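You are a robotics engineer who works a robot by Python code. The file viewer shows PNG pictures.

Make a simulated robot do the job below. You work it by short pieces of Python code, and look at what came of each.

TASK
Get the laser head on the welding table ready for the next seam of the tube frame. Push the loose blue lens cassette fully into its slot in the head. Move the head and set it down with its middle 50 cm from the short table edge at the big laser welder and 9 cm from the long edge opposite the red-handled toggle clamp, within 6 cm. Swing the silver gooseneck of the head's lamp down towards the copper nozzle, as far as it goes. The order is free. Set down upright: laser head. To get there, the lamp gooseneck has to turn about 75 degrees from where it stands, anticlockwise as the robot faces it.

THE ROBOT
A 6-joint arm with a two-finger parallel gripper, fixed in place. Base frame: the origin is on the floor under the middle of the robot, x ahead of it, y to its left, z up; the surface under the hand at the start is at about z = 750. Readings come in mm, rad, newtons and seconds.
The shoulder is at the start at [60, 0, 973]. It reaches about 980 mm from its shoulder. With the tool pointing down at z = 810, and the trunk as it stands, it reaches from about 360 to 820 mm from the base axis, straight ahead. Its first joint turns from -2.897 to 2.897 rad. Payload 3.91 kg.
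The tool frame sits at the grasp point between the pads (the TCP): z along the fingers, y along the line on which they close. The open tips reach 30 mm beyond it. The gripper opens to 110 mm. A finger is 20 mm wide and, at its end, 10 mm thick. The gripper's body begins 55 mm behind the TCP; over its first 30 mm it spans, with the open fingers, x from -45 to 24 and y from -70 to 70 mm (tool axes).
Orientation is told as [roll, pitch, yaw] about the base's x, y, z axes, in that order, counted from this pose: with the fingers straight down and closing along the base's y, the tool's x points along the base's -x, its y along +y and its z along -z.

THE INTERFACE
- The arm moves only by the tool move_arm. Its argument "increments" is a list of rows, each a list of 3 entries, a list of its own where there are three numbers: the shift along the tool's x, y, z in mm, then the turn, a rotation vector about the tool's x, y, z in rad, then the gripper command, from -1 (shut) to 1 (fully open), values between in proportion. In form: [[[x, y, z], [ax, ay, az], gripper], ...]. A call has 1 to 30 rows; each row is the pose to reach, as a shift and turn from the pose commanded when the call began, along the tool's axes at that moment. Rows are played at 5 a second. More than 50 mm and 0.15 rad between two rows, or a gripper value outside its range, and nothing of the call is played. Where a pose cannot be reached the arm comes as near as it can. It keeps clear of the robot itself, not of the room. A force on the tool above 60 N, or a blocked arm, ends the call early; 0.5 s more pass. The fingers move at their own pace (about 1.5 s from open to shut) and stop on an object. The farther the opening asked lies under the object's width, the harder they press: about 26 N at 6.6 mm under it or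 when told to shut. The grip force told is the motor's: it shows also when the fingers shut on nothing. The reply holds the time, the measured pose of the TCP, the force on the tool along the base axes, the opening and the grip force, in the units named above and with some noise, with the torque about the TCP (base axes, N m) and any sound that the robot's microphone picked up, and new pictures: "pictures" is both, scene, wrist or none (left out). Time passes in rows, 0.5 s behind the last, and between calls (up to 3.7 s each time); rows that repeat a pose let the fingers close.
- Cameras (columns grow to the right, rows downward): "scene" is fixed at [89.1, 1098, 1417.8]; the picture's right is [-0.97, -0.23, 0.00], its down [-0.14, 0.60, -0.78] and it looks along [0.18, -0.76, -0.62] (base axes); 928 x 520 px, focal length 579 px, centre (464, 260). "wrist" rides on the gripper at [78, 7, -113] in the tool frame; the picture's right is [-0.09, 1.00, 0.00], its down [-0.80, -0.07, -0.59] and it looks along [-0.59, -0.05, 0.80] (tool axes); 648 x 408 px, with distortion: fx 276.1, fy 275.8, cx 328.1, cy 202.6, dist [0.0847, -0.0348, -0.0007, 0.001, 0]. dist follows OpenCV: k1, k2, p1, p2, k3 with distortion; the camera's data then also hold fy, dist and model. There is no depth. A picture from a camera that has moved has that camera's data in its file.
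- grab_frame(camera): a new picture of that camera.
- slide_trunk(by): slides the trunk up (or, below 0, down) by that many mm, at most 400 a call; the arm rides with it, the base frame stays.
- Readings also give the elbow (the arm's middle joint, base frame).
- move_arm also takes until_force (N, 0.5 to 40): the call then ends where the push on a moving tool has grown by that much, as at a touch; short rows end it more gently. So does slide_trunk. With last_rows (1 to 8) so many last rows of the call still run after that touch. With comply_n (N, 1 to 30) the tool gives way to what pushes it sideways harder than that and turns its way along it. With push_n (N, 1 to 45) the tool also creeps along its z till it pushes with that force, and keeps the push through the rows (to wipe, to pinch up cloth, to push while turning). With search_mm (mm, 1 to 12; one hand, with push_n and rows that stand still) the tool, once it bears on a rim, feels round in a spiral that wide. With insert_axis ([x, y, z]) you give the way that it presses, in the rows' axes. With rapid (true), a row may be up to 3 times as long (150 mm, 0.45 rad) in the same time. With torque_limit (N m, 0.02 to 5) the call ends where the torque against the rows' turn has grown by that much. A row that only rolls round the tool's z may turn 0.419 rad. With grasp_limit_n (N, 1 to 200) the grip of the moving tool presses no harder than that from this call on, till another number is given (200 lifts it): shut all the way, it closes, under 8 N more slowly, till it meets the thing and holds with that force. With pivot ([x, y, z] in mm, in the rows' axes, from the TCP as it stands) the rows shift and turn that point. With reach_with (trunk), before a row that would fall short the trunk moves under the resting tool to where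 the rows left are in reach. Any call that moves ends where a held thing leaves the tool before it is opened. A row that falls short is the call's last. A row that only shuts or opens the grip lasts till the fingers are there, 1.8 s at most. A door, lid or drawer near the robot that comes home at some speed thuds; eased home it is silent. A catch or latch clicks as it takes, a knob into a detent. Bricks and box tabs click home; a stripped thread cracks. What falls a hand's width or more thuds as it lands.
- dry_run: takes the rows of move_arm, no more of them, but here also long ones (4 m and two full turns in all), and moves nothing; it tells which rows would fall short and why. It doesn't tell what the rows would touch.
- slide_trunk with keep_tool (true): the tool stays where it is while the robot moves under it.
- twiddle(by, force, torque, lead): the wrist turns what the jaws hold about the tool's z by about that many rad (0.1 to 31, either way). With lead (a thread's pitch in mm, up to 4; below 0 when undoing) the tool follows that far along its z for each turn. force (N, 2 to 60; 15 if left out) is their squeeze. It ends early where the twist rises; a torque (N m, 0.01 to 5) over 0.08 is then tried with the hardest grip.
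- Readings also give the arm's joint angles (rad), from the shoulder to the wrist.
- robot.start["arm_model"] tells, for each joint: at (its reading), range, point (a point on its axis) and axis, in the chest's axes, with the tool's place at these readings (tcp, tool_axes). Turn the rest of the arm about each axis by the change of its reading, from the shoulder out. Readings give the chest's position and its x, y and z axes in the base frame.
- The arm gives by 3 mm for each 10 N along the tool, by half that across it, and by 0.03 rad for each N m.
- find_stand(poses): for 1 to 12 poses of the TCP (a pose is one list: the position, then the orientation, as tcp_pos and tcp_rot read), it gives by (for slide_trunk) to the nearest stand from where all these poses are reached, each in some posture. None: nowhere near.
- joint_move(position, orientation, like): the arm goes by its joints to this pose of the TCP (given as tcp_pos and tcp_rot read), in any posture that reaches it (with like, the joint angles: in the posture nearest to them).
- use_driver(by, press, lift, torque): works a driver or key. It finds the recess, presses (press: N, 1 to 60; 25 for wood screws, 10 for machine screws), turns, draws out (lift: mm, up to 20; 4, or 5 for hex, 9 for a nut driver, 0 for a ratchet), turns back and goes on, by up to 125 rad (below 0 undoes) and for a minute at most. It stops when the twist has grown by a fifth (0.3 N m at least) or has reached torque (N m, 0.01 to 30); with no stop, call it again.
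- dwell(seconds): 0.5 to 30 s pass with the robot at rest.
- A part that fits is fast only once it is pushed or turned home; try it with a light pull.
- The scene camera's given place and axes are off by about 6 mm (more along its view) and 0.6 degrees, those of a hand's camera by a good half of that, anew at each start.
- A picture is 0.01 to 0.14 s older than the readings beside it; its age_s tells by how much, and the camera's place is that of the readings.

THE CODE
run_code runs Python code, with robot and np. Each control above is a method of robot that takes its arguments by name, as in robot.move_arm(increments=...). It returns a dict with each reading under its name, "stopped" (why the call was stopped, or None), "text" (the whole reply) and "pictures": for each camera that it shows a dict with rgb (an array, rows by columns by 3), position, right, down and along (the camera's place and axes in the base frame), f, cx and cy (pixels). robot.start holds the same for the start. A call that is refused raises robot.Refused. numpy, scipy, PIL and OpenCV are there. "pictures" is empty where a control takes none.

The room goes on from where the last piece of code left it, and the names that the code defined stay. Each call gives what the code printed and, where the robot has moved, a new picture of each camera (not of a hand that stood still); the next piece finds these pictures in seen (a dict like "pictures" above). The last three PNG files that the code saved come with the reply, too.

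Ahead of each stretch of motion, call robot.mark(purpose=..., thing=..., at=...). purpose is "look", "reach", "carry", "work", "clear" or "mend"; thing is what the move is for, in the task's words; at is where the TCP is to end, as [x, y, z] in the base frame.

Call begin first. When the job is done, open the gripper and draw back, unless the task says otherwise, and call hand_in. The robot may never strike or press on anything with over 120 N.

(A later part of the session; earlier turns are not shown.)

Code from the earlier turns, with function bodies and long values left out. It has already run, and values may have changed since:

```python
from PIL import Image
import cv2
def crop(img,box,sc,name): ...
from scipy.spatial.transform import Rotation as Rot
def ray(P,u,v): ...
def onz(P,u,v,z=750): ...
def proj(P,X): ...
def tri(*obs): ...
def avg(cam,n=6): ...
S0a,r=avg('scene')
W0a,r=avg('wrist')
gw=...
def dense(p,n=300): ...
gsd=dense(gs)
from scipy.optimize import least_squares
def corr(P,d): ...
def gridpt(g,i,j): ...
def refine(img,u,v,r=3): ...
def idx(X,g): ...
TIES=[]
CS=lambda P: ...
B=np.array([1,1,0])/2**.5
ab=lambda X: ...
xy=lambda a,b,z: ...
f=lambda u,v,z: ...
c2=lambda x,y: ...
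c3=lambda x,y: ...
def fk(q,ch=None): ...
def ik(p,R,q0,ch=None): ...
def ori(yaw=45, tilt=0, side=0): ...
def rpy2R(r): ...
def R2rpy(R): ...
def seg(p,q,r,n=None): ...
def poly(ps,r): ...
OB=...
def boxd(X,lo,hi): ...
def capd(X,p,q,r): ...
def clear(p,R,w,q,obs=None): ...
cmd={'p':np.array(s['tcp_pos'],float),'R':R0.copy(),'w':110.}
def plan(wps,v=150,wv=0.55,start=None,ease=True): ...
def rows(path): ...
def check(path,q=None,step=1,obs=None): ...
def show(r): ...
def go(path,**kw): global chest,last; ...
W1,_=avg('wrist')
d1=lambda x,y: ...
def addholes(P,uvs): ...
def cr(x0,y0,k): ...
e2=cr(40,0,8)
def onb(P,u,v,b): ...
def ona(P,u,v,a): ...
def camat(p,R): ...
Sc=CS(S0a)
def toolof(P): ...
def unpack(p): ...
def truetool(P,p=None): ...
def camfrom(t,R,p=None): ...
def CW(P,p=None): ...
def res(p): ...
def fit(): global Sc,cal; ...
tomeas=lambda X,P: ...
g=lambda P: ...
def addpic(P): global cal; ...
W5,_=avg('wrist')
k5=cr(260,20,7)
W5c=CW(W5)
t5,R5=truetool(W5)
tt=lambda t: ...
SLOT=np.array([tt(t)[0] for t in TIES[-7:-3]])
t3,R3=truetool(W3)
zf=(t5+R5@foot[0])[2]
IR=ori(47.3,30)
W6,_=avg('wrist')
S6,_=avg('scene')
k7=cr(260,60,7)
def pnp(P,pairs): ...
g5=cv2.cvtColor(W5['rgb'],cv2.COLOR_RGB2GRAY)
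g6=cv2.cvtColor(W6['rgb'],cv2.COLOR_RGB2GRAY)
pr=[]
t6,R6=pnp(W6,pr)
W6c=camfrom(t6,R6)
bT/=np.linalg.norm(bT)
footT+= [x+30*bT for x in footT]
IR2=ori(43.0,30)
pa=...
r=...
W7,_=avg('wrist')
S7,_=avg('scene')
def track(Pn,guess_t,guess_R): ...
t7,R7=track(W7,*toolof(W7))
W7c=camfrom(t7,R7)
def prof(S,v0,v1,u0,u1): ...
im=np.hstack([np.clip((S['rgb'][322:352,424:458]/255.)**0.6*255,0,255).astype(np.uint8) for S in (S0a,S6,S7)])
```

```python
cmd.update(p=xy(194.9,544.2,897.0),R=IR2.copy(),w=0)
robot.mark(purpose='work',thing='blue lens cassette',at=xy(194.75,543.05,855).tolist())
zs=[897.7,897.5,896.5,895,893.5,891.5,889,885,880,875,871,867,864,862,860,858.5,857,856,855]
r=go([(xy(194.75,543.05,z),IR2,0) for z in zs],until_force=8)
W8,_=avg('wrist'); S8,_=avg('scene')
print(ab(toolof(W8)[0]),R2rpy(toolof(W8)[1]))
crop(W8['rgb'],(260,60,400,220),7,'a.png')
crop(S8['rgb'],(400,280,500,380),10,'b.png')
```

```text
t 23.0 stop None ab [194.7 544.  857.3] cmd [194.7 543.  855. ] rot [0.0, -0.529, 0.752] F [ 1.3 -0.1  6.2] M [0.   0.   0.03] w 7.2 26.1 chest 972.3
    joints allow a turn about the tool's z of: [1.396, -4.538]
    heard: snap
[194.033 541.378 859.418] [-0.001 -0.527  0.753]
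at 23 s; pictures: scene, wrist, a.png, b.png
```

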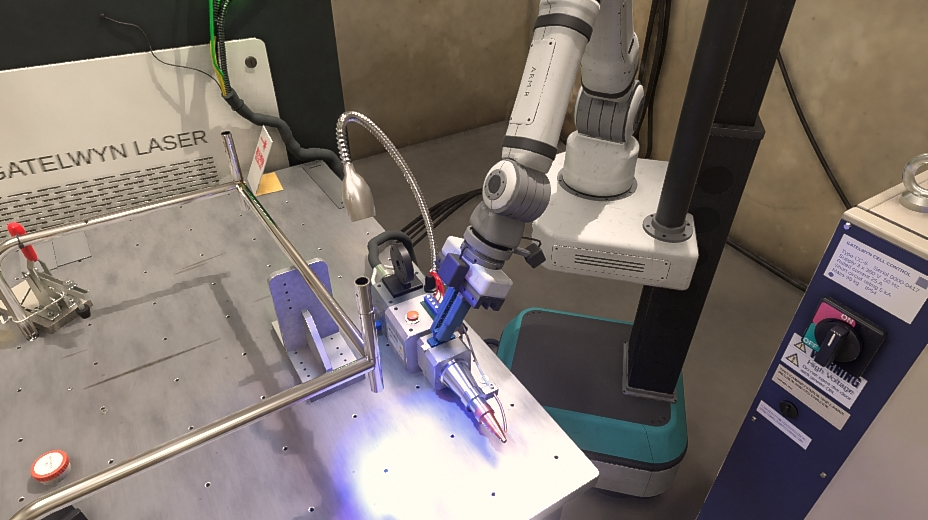

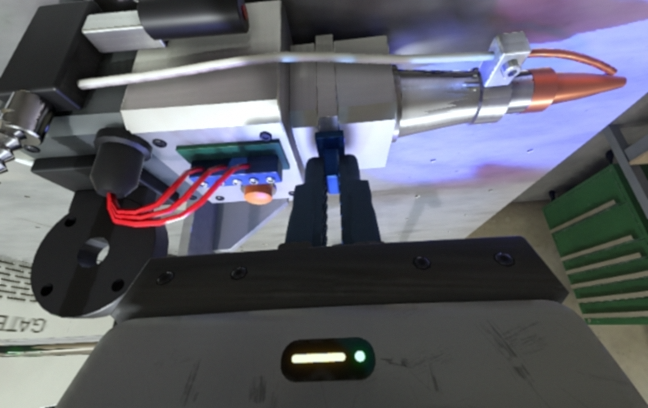

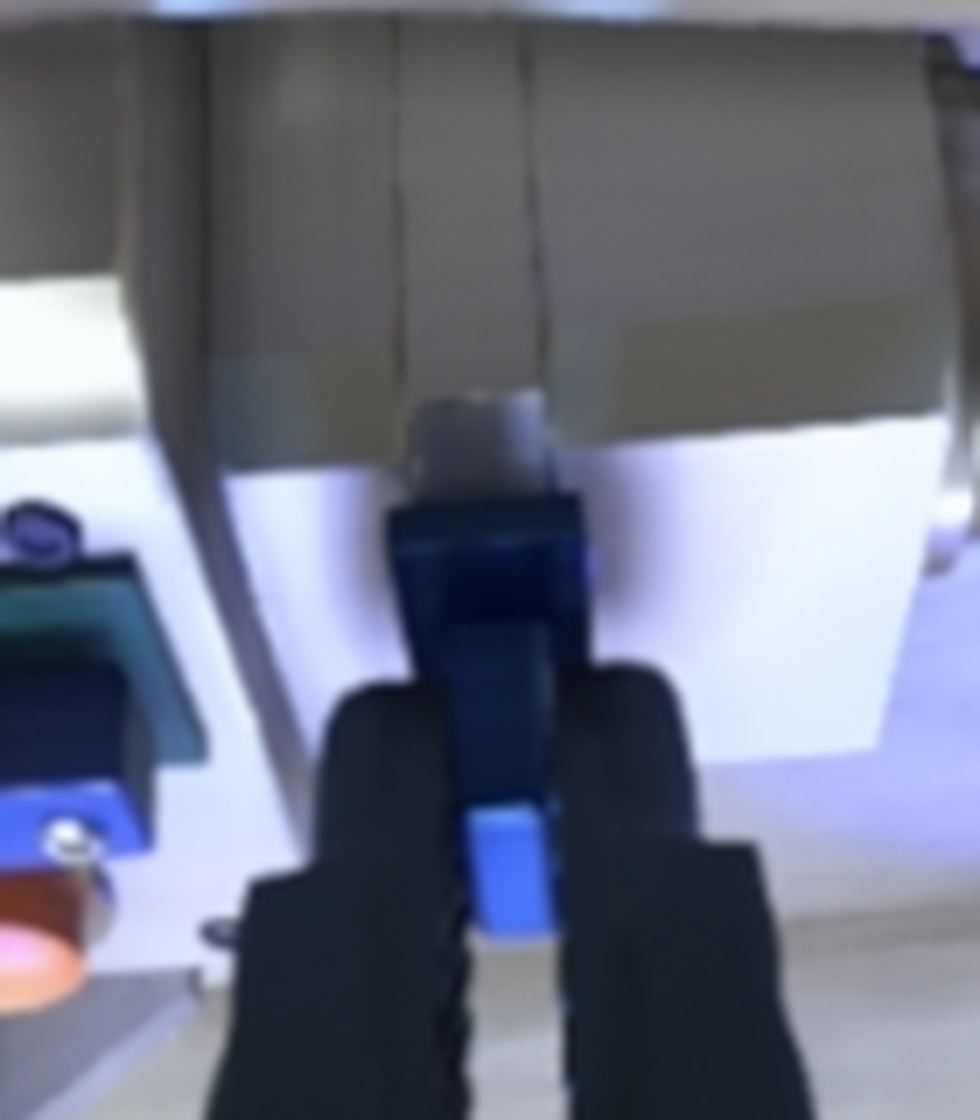

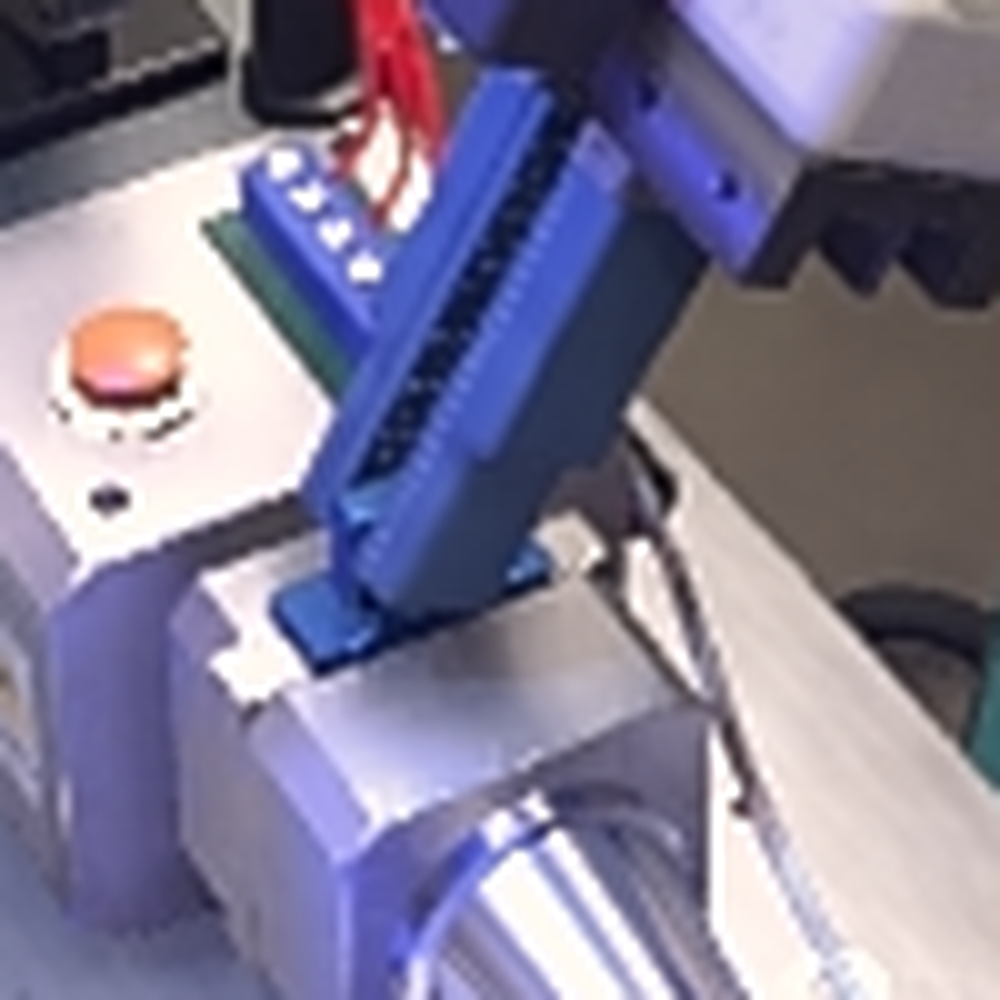

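```python
X_=[tt(TIES[4])[0],tt(TIES[5])[0],tt(TIES[-3])[0],tt(TIES[-2])[0],tt(TIES[3])[0],tt(TIES[2])[0],tt(TIES[-1])[0]]
U_=[k7(41,533),k7(72,843),k7(947,412),k7(877,746),k7(225,932),(219.5,198),(626.5,80)]
t8,R8=pnp(W8,list(zip(X_,U_))); print(ab(t8),R2rpy(R8))
r=go([(xy(194.85,543.05,z),IR2,0) for z in [854,853,852.2,852.2,852.2]],until_force=10)
W9,_=avg('wrist'); S9,_=avg('scene')
G=lambda P:cv2.cvtColor(P['rgb'],cv2.COLOR_RGB2GRAY)
def flow(P,Q,uv,win=13):
    uv=np.float32(uv).reshape(-1,1,2); p,st,_=cv2.calcOpticalFlowPyrLK(G(P),G(Q),uv,None,winSize=(win,win),maxLevel=1); return (p-uv)[:,0]
print('head in wrist',flow(W8,W9,U_).T); print('tab',flow(W8,W9,[(333,176),(333,192)],7).T); print('table',flow(W8,W9,[(445,143),(417,160),(590,205)]).T)
print('head in scene',flow(S8,S9,[(505,440),(410,329),(379,286),(401,250),(350,115)]).T)
crop(W9['rgb'],(260,60,400,220),6,'a.png')
```

```text
pnp res [-1.4  0.2 -0.2 -0.1  0.2 -0.7  0.3 -0.4  0.1  0.1  0.3  0.1 -0.1  0.6]
[194.963 542.524 858.513] [ 0.004 -0.532  0.742]
t 24.2 stop None ab [194.7 543.9 857.2] cmd [194.8 543.  852.2] rot [0.0, -0.532, 0.754] F [ 0.6  2.9 14.5] M [-0.04  0.   -0.03] w 7.2 25.8 chest 972.3
    mean force: [1.02, 1.91, 14.53]
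    joints allow a turn about the tool's z of: [1.396, -4.538]
head in wrist [[ 0.081 -0.062  0.053  0.168  0.069 -0.051 -0.144]
 [ 0.474  0.271 -0.016  0.059 -0.015 -0.065 -0.051]]
tab [[-0.169 -0.224]
 [ 0.134 -0.252]]
table [[23.628  6.49  -2.351]
 [-7.376  0.475 -0.553]]
head in scene [[ 0.005  0.003  0.025 -0.002  0.018]
 [-0.005 -0.005 -0.012 -0.01   0.018]]
at 24 s; pictures: scene, wrist, a.png
```

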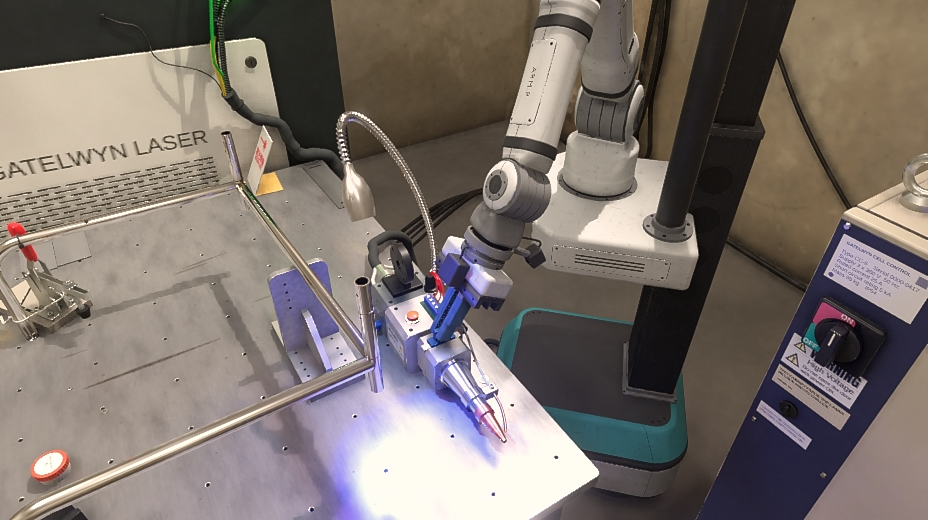

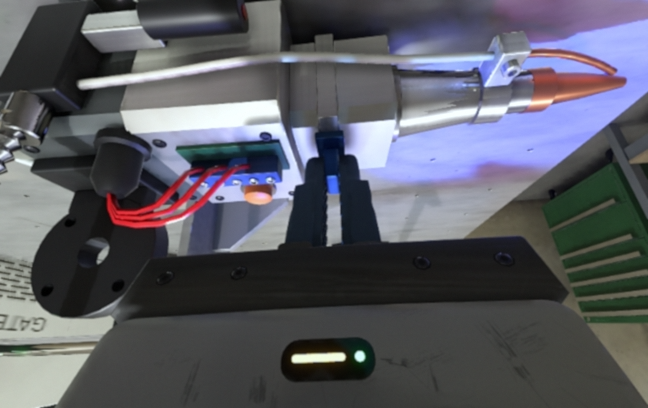

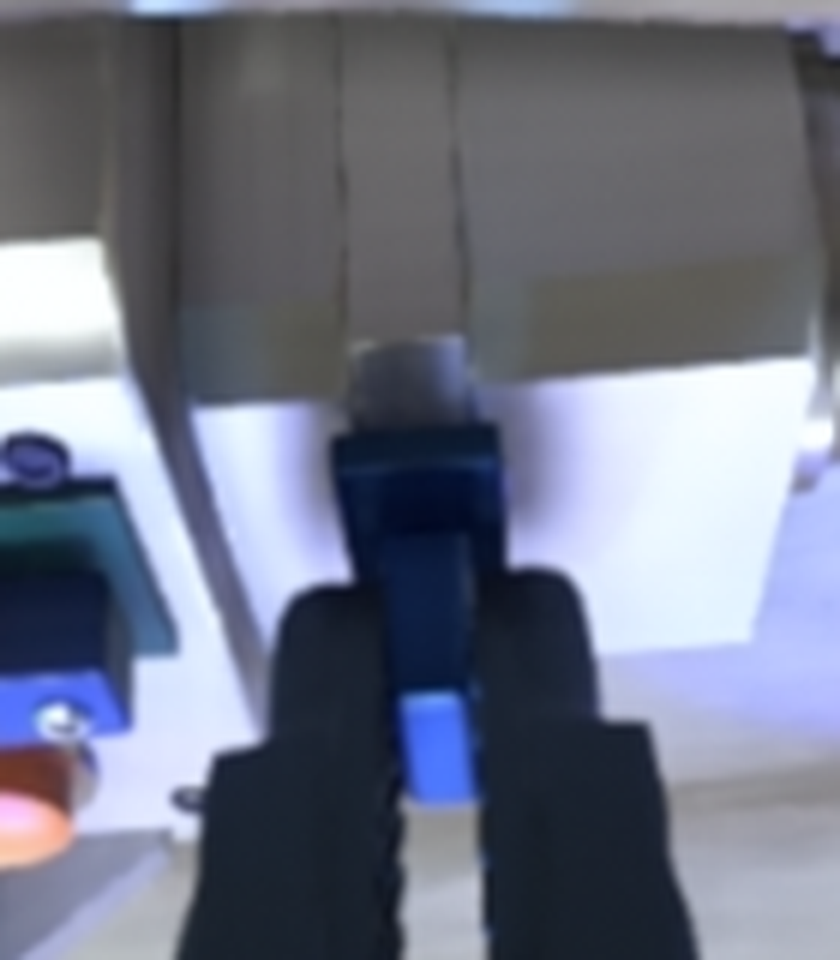

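```python
r=go([(xy(195.1,543.2,z),IR2,0) for z in [854.5,856.8,858.1,858.1,858.1,858.1]])
W10,_=avg('wrist')
print('head in wrist',flow(W8,W10,U_).T)
```

```text
t 25.5 stop None ab [194.9 544.3 857.2] cmd [195.1 543.2 858.1] rot [-0.002, -0.528, 0.754] F [ 2.   0.6 -1.2] M [-0.16  0.04 -0.02] w 7.2 26.5 chest 972.3
    mean force: [-0.76, 2.12, -0.75]
    joints allow a turn about the tool's z of: [1.571, -4.538]
head in wrist [[-0.423 -0.378 -0.076 -0.29  -0.09  -0.404  0.642]
 [-0.351 -0.198 -0.263 -0.398 -0.114 -0.246 -0.141]]
at 26 s; pictures: scene, wrist
```

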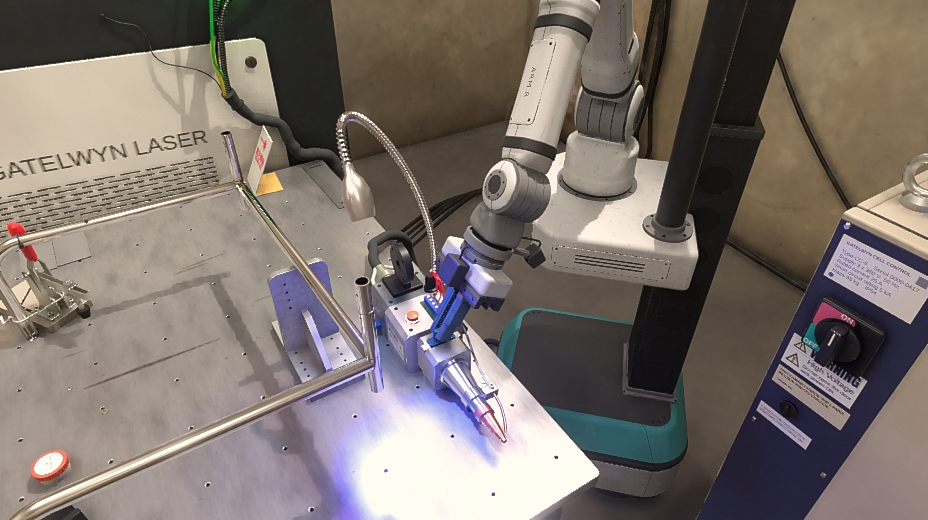

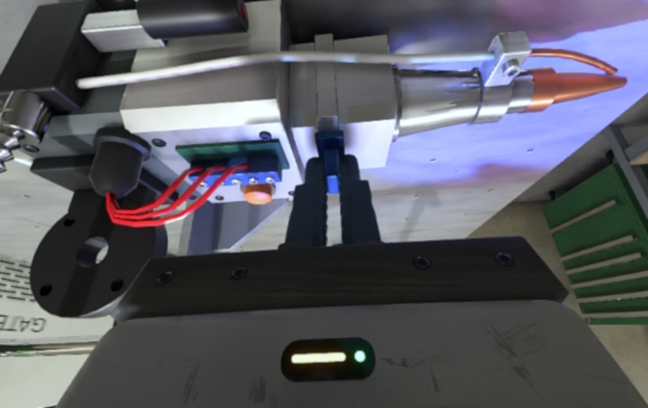

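```python
r=go([(xy(195.0,543.3,z),IR2,0) for z in [859.1,859.1,859.1,859.1]])
W11,_=avg('wrist'); S11,_=avg('scene')
print('head in wrist',flow(W10,W11,U_).T)
print('head in scene',flow(S8,S11,[(505,440),(410,329),(379,286),(401,250),(350,115)]).T)
gam=lambda im,g=0.65:np.clip((im/255.)**g*255,0,255).astype(np.uint8)
crop(gam(W8['rgb']),(0,0,200,200),6,'a.png'); crop(gam(W7['rgb']),(0,0,160,160),7,'b.png')
```

```text
t 26.4 stop None ab [195.1 543.4 857.3] cmd [195.  543.3 859.1] rot [-0.003, -0.526, 0.753] F [ 0.5 -1.3 -6.5] M [-0.08  0.01 -0.03] w 7.2 26.1 chest 972.2
    mean force: [-1.86, -0.28, -6.0]
    joints allow a turn about the tool's z of: [1.571, -4.538]
head in wrist [[-0.124 -0.148  0.071  0.347  0.095 -0.11  -0.209]
 [-0.163 -0.347 -0.155  0.565  0.044 -0.119  0.653]]
head in scene [[-0.281 -0.041  0.018  0.     0.002]
 [ 0.141 -0.001 -0.001  0.002  0.019]]
at 26 s; pictures: scene, wrist, a.png, b.png
```

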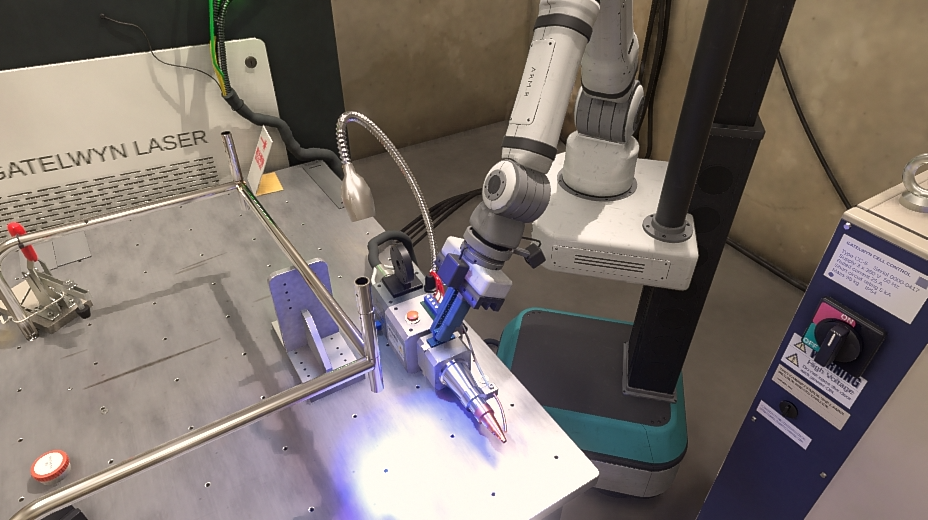

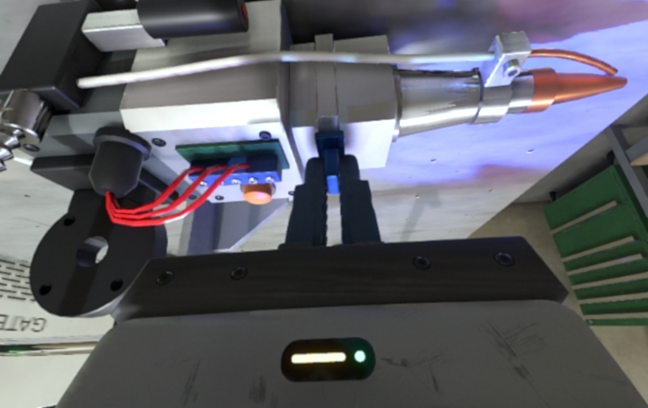

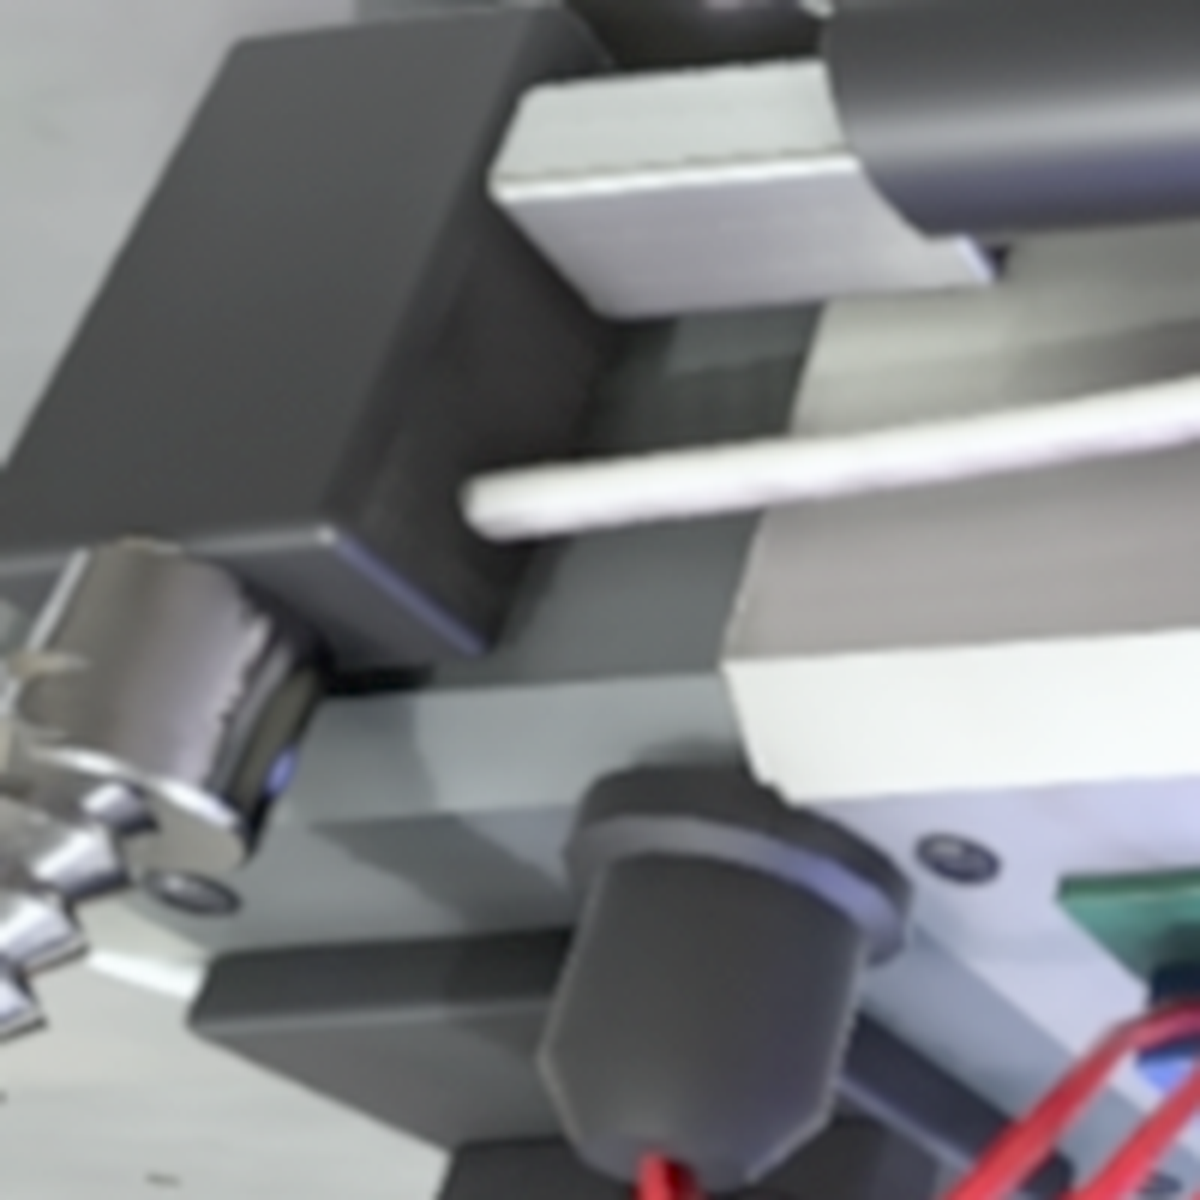

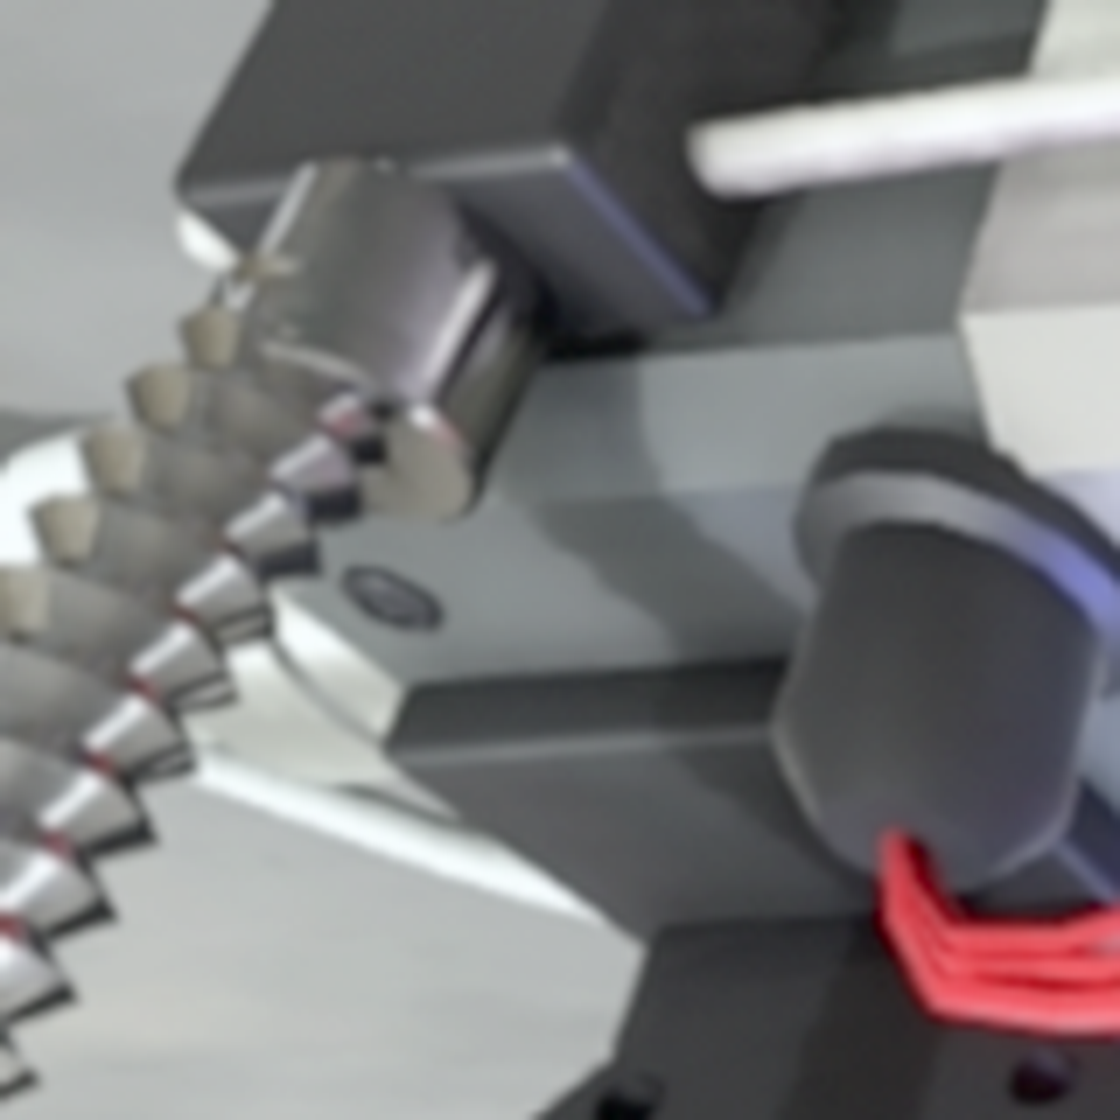

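```python
Wc=CW(W0a); W1c=CW(W1); W8c=camfrom(t8,R8)
m7=cr(0,0,7); m8=cr(0,0,6)
for n,obs in dict(corner=[(W8c,*m8(325,535)),(W7c,*m7(562,155)),(W1c,*e2(520,234))],inner=[(W8c,*m8(483,653)),(W7c,*m7(710,313)),(W1c,*e2(580,352))],rear=[(W7c,*m7(175,192)),(W1c,*e2(268,243))],
   wire=[(W8c,108,216),(W7c,130,140),(W1c,*e2(598,675)),(Sc,432,271)],
   h1=[(W8c,46,290),(W7c,70,213),(W1c,*e2(195,1047)),(W5c,58,195)],h2=[(W8c,118,285),(W7c,135,209),(W1c,*e2(530,1035)),(W5c,128,193)],h3=[(W7c,146,151.5),(W1c,*e2(680,862)),(W5c,139,138)]).items():
    X,e=tri(*obs); print(n,ab(X),e)
print('rear on z',ab(onz(W7c,*m7(175,192),821)))
for P,ws in [(W7c,[m7(300,390),m7(200,520),m7(100,660),m7(30,790)]),(W5c,[(35,35),(20,55),(5,75)]),(W1c,[e2(250,350),e2(150,400),e2(20,470),(20,76),(2,90)])]:
    gs3=dense([(434.8,285),(434.5,272),(433,250),(430,228),(424,204),(411,174),(399,155)])
    for w in ws:
        e=np.array([tri((Sc,*q),(P,*w))[1][0] for q in gs3]); i=e.argmin(); print(np.round(w),gs3[i],ab(tri((Sc,*gs3[i]),(P,*w))[0]),e[i].round(1))
for w in gw:
    e=np.array([tri((Sc,*q),(Wc,*w))[1][0] for q in gsd])
    ii=[i for i in range(len(e)) if (i==0 or e[i]<e[i-1]) and (i==len(e)-1 or e[i]<e[i+1]) and e[i]<8]
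    print(w,[(ab(tri((Sc,*gsd[i]),(Wc,*w))[0]).round(0),e[i].round(1)) for i in ii])
print('neck',ab(tri((Sc,347,164),(Wc,581,69))[0]),'bulge',ab(tri((Sc,357,195),(Wc,582,22))[0]))
def overlay(P,img,pts,box,k,name,col=(255,0,0)):
    im=np.array(Image.fromarray(img).crop(box).resize((int((box[2]-box[0])*k),int((box[3]-box[1])*k)),Image.LANCZOS))
    for u,v in (proj(P,pts)+.5-box[:2])*k: cv2.circle(im,(int(u),int(v)),2,col,-1)
    Image.fromarray(im).save(name)
overlay(Sc,S0a['rgb'],np.r_[OB['goose'][:,:3],OB['lamp'][:,:3]],(320,100,460,300),6,'a.png')
```

```text
corner [ 84.016 492.702 818.243] [0.095 0.477 0.443]
inner [ 82.936 504.902 817.706] [0.336 0.123 0.222]
rear [ 56.651 491.032 818.782] [0.365 0.365]
wire [100.974 517.246 868.95 ] [1.315 0.892 1.943 1.925]
h1 [ 50.187 544.363 892.941] [0.389 0.12  0.501 0.361]
h2 [ 85.752 546.067 893.028] [0.346 0.092 0.339 0.604]
h3 [ 83.498 546.521 856.036] [0.727 0.898 1.272]
rear on z [ 58.683 489.632 821.   ]
[42. 55.] [434.45  270.783] [ 68.94  494.227 836.043] 0.0
[28. 74.] [434.125 264.369] [ 67.319 493.547 847.899] 0.0
[14. 94.] [433.692 257.96 ] [ 65.782 493.076 859.58 ] 0.0
[  4. 112.] [433.275 252.93 ] [ 65.191 493.186 869.286] 0.0
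[35 35] [434.368 268.95 ] [ 69.006 494.348 840.09 ] 0.1
[20 55] [433.983 262.079] [ 67.701 493.871 852.973] 0.1
[ 5 75] [433.511 255.673] [ 66.28  493.518 864.669] 0.0
[71. 43.] [434.229 266.201] [ 68.465 494.029 844.998] 0.1
[58. 50.] [433.76  258.875] [ 66.809 493.601 858.737] 0.1
[42. 58.] [432.974 249.732] [ 64.792 493.367 875.596] 0.1
[20 76] [431.389 236.521] [ 64.314 495.01  901.426] 0.1
[ 2 90] [429.817 227.014] [ 62.774 496.264 918.766] 0.0
(303, 0) [(array([  59.,  521., 1016.]), np.float64(0.0))]
(320, 28) [(array([  58.,  536., 1050.]), np.float64(0.1))]
(340, 55) [(array([  58.,  549., 1073.]), np.float64(0.1))]
(365, 82) [(array([  59.,  562., 1093.]), np.float64(0.1))]
(392, 104) [(array([  62.,  574., 1108.]), np.float64(0.2))]
(422, 124) [(array([  65.,  584., 1118.]), np.float64(0.0)), (array([  60.,  613., 1062.]), np.float64(0.5))]
(455, 143) [(array([  69.,  596., 1126.]), np.float64(0.2)), (array([  67.,  618., 1092.]), np.float64(0.1))]
(490, 157) [(array([  74.,  609., 1129.]), np.float64(0.0)), (array([  74.,  619., 1116.]), np.float64(0.1))]
(520, 160) [(array([  80.,  618., 1129.]), np.float64(0.5))]
(550, 152) [(array([  88.,  620., 1132.]), np.float64(0.1))]
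(572, 132) [(array([  94.,  612., 1139.]), np.float64(0.0)), (array([  98.,  628., 1122.]), np.float64(0.0))]
(580, 105) [(array([  99.,  605., 1139.]), np.float64(0.0)), (array([ 109.,  632., 1108.]), np.float64(0.1))]
(581, 70) [(array([ 105.,  598., 1135.]), np.float64(0.2)), (array([ 119.,  632., 1093.]), np.float64(2.1))]
neck [ 119.788  632.205 1091.025] bulge [ 140.389  633.019 1059.703]
at 26 s; pictures: a.png
```

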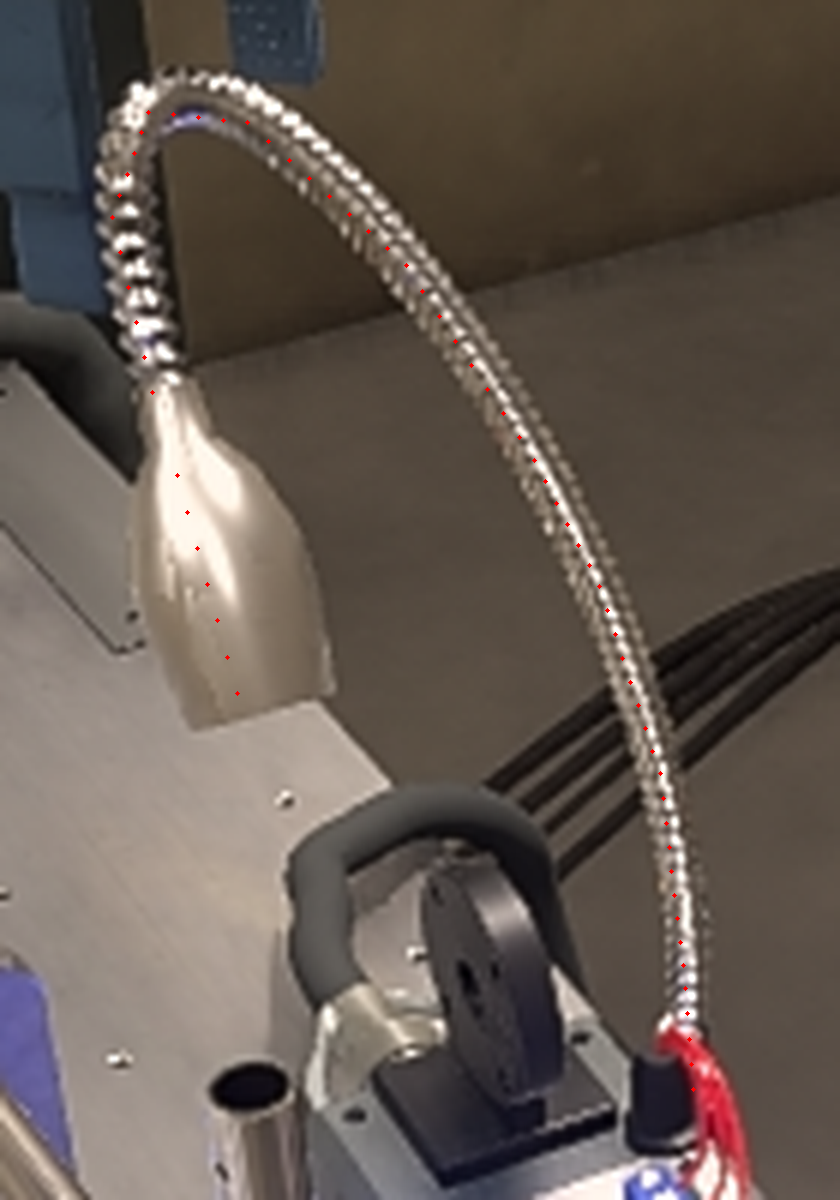

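```python
GOOSE0=np.array(poly([(70,497,819),(69,494,836),(65,493.3,872),(62.8,496.3,919),(60,506,970),(59,521,1016),(58,536,1050),(58,549,1073),(59,562,1093),(62,574,1108),(65,584,1118),(69,596,1126),(74,609,1129),(82,619,1130),(98,628,1122),(109,632,1108),(120,632,1091)],6.5))
LAMP0=np.array(seg((136,633,1067),(152,633,1043),20))
HY=42.7; HAX=np.array([np.cos(np.radians(HY)),np.sin(np.radians(HY)),0]); HP=xy(70,497,826)
def sw(th): return Rot.from_rotvec(-HAX*np.radians(th)).as_matrix()
def swung(O,th): return np.c_[(O[:,:3]-HP)@sw(th).T+HP,O[:,3]]
OB['goose']=GOOSE0; OB['lamp']=LAMP0
OB['frame']=np.array(seg((270,687,875),(270,687,1040),13)+seg((268,690,918),(-200,714,918),11)+seg((269,690,918),(269,1100,918),11)+seg((-202,714,875),(-202,714,1030),13))
OB['head']=np.array(seg((230,556,790),(365,561,790),14)+seg((285,520,795),(285,550,795),12)+seg((85,495,808),(285,525,795),4)+seg((101,517,840),(101,517,868),6)+seg((101,517,869),(150,525,858),4)+seg((194,546,842),(194,564,842),4)+seg((126,538,843),(165,538,843),5)+seg((174,510,825),(174,595,825),6))
print(ab(swung(LAMP0,75)[-1,:3]))
from scipy.spatial.distance import cdist
print('lamp-frame',min((cdist(swung(np.r_[LAMP0,GOOSE0],t)[:,:3],OB['frame'][:,:3])-np.r_[LAMP0,GOOSE0][:,3:]-OB['frame'][:,3]).min() for t in range(0,80,3)))
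GPT=xy(58,536,1050); SR=ori(HY,52); CAGE=18
def swpose(th,lag=0,w=CAGE,dy=0):
    R=sw(th-lag)@SR; c=sw(th)@(GPT-HP)+HP
    return (c-R@[0,-dy,6],R,w)
g_=swpose(0,w=34); pre=(g_[0]-SR[:,2]*48,SR,36)
p5=plan([(xy(195,535,890),ori(43,31),16),(xy(160,490,990),ori(HY,42),26),(xy(85,483,1075),SR,36),pre],start=(xy(195,543.3,857.8),IR2,15),v=130)
q=check(p5,step=2)
p6=plan([g_],start=p5[-1],v=70); q=check(p6,q,3)
for th in range(0,81,10):
    O=dict(OB); O['goose']=swung(GOOSE0,th); O['lamp']=swung(LAMP0,th); q=check([swpose(th)],q,obs=O)
print(robot.dry_run(increments=rows(p5[::2]+[swpose(t) for t in range(0,81,10)]))['text'])
```

```text
[296.716 638.812 797.75 ]
lamp-frame 15.588700685550783
0 [195. 542. 863.] 15 [-1.33  0.46  2.04 -0.98  0.34  1.47] err0 {'goose': ('body', 56), 'lamp': ('body', 105), 'frame': ('body', 118), 'head': ('tip', 1)}
2 [195. 532. 900.] 16 [-1.35  0.38  2.06 -0.91  0.38  1.4 ] err0 {'goose': ('body', 57), 'lamp': ('body', 97), 'frame': ('tip', 130), 'head': ('tip', 23)}
4 [182. 508. 945.] 20 [-1.37  0.24  2.14 -1.02  0.42  1.51] err0 {'goose': ('body', 47), 'lamp': ('body', 105), 'frame': ('tip', 147), 'head': ('tip', 54)}
6 [161. 490. 988.] 25 [-1.38  0.11  2.22 -1.15  0.44  1.61] err0 {'goose': ('body', 53), 'lamp': ('tip', 115), 'frame': ('tip', 172), 'head': ('tip', 92)}
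8 [ 134.  486. 1031.] 31 [-1.34 -0.01  2.26 -1.23  0.45  1.63] err0 {'goose': ('tip', 42), 'lamp': ('tip', 100), 'frame': ('tip', 191), 'head': ('tip', 130)}
10 [  97.  483. 1068.] 35 [-1.26 -0.12  2.29 -1.26  0.42  1.58] err0 {'goose': ('tip', 20), 'lamp': ('tip', 100), 'frame': ('tip', 214), 'head': ('tip', 168)}
12 [  64.  491. 1082.] 36 [-1.16 -0.16  2.29 -1.16  0.35  1.41] err0 {'goose': ('tip', 21), 'lamp': ('tip', 99), 'frame': ('tip', 222), 'head': ('tip', 182)}
13 [  60.  493. 1083.] 36 [-1.14 -0.16  2.28 -1.15  0.34  1.38] err0 {'goose': ('tip', 21), 'lamp': ('tip', 99), 'frame': ('tip', 221), 'head': ('tip', 183)}
0 [  60.  496. 1082.] 35 [-1.14 -0.15  2.28 -1.16  0.34  1.39] err0 {'goose': ('tip', 19), 'lamp': ('tip', 97), 'frame': ('tip', 219), 'head': ('tip', 181)}
3 [  59.  523. 1060.] 34 [-1.11 -0.06  2.26 -1.35  0.29  1.57] err0 {'goose': ('tip', 10), 'lamp': ('tip', 76), 'frame': ('tip', 184), 'head': ('tip', 162)}
5 [  58.  531. 1054.] 34 [-1.1  -0.03  2.25 -1.41  0.28  1.63] err0 {'goose': ('tip', 10), 'lamp': ('tip', 71), 'frame': ('tip', 174), 'head': ('tip', 157)}
0 [  58.  531. 1054.] 18 [-1.1  -0.03  2.25 -1.41  0.28  1.63] err0 {'goose': ('tip', 2), 'lamp': ('tip', 76), 'frame': ('tip', 174), 'head': ('tip', 158)}
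0 [  98.  533. 1052.] 18 [-1.26  0.04  2.18 -1.37  0.51  1.55] err0 {'goose': ('tip', 2), 'lamp': ('tip', 76), 'frame': ('tip', 169), 'head': ('tip', 152)}
0 [ 137.  534. 1044.] 18 [-1.39  0.13  2.11 -1.36  0.71  1.5 ] err0 {'goose': ('tip', 2), 'lamp': ('tip', 76), 'frame': ('tip', 158), 'head': ('tip', 148)}
0 [ 173.  536. 1028.] 18 [-1.49  0.25  2.03 -1.36  0.89  1.44] err0 {'goose': ('tip', 2), 'lamp': ('tip', 76), 'frame': ('tip', 135), 'head': ('tip', 139)}
0 [ 207.  537. 1007.] 18 [-1.57  0.37  1.95 -1.37  1.05  1.39] err0 {'goose': ('tip', 2), 'lamp': ('tip', 76), 'frame': ('tip', 119), 'head': ('tip', 127)}
0 [236. 538. 980.] 18 [-1.63  0.51  1.87 -1.38  1.18  1.33] err0 {'goose': ('tip', 2), 'lamp': ('tip', 76), 'frame': ('tip', 109), 'head': ('tip', 108)}
0 [260. 539. 949.] 18 [-1.67  0.64  1.79 -1.4   1.3   1.26] err0 {'goose': ('tip', 2), 'lamp': ('tip', 76), 'frame': ('tip', 105), 'head': ('tip', 89)}
0 [279. 540. 914.] 18 [-1.7   0.78  1.71 -1.43  1.41  1.19] err0 {'goose': ('tip', 2), 'lamp': ('tip', 76), 'frame': ('tip', 104), 'head': ('body', 64)}
0 [291. 541. 876.] 18 [-1.72  0.92  1.64 -1.46  1.51  1.12] err0 {'goose': ('tip', 2), 'lamp': ('tip', 76), 'frame': ('tip', 104), 'head': ('body', 30)}
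every row is in reach
at 26 s; pictures: scene, wrist
```

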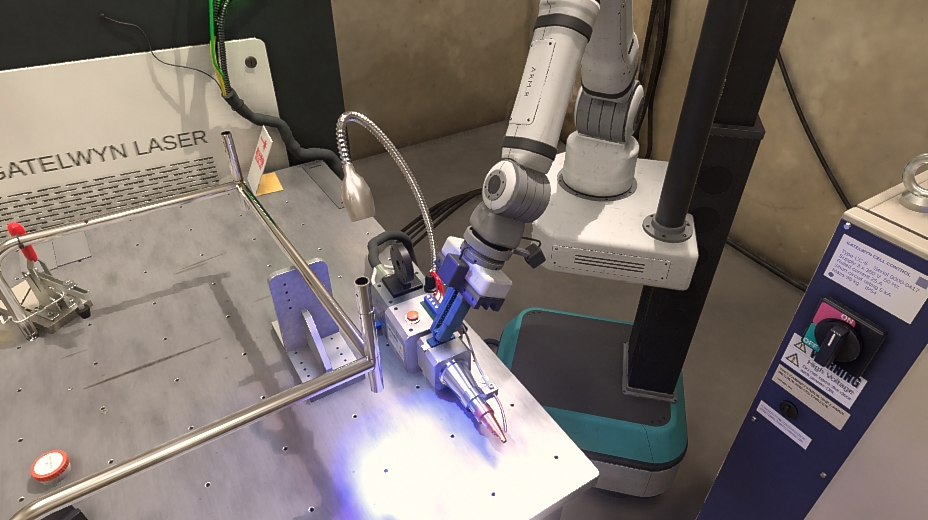

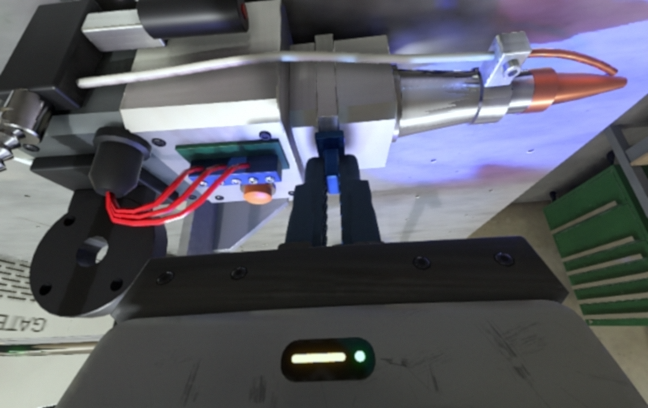

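```python
robot.mark(purpose='clear',thing='blue lens cassette',at=xy(195.3,538,886).tolist())
rel=xy(195.2,543.3,857.6)
r=go([(rel,IR2,0),(rel,IR2,14.5),(rel,IR2,14.5),(xy(195.4,543,861),IR2,14.5),(xy(195.4,541.5,870),IR2,14.5),(xy(195.3,538,886),IR2,14.5)])
Wr=robot.grab_frame(camera='wrist')['pictures']['wrist']
if not r['stopped'] and r['width']>12:
    robot.mark(purpose='reach',thing='silver gooseneck of the lamp',at=g_[0].tolist())
    p5=plan([(xy(162,490,990),ori(HY,42),26),(xy(88,482,1075),SR,36),pre],v=140)
    r=go(p5)
W12,_=avg('wrist'); S12,_=avg('scene')
crop(Wr['rgb'],(260,40,400,200),6,'a.png'); crop(S12['rgb'],(400,290,490,380),10,'b.png')
overlay(camfrom(*toolof(W12)),W12['rgb'],np.r_[GOOSE0[:,:3],LAMP0[:,:3]],(200,0,500,260),4,'c.png')
```

```text
t 28.2 stop None ab [194.6 538.2 883.4] cmd [195.3 538.  886. ] rot [-0.003, -0.526, 0.755] F [-0.8  0.6  0.8] M [-0.01  0.04  0.02] w 14.9 0.0 chest 972.3
    joints allow a turn about the tool's z of: [1.571, -4.363]
    heard: pop
t 31.0 stop None ab [  58.8  494.4 1082.7] cmd [  59.7  493.5 1083.2] rot [0.0, -0.909, 0.747] F [-0.4  0.1  0.1] M [0.   0.01 0.  ] w 33.8 0.0 chest 972.3
    joints allow a turn about the tool's z of: [1.571, -4.363]
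at 31 s; pictures: scene, wrist, a.png, b.png, c.png
```

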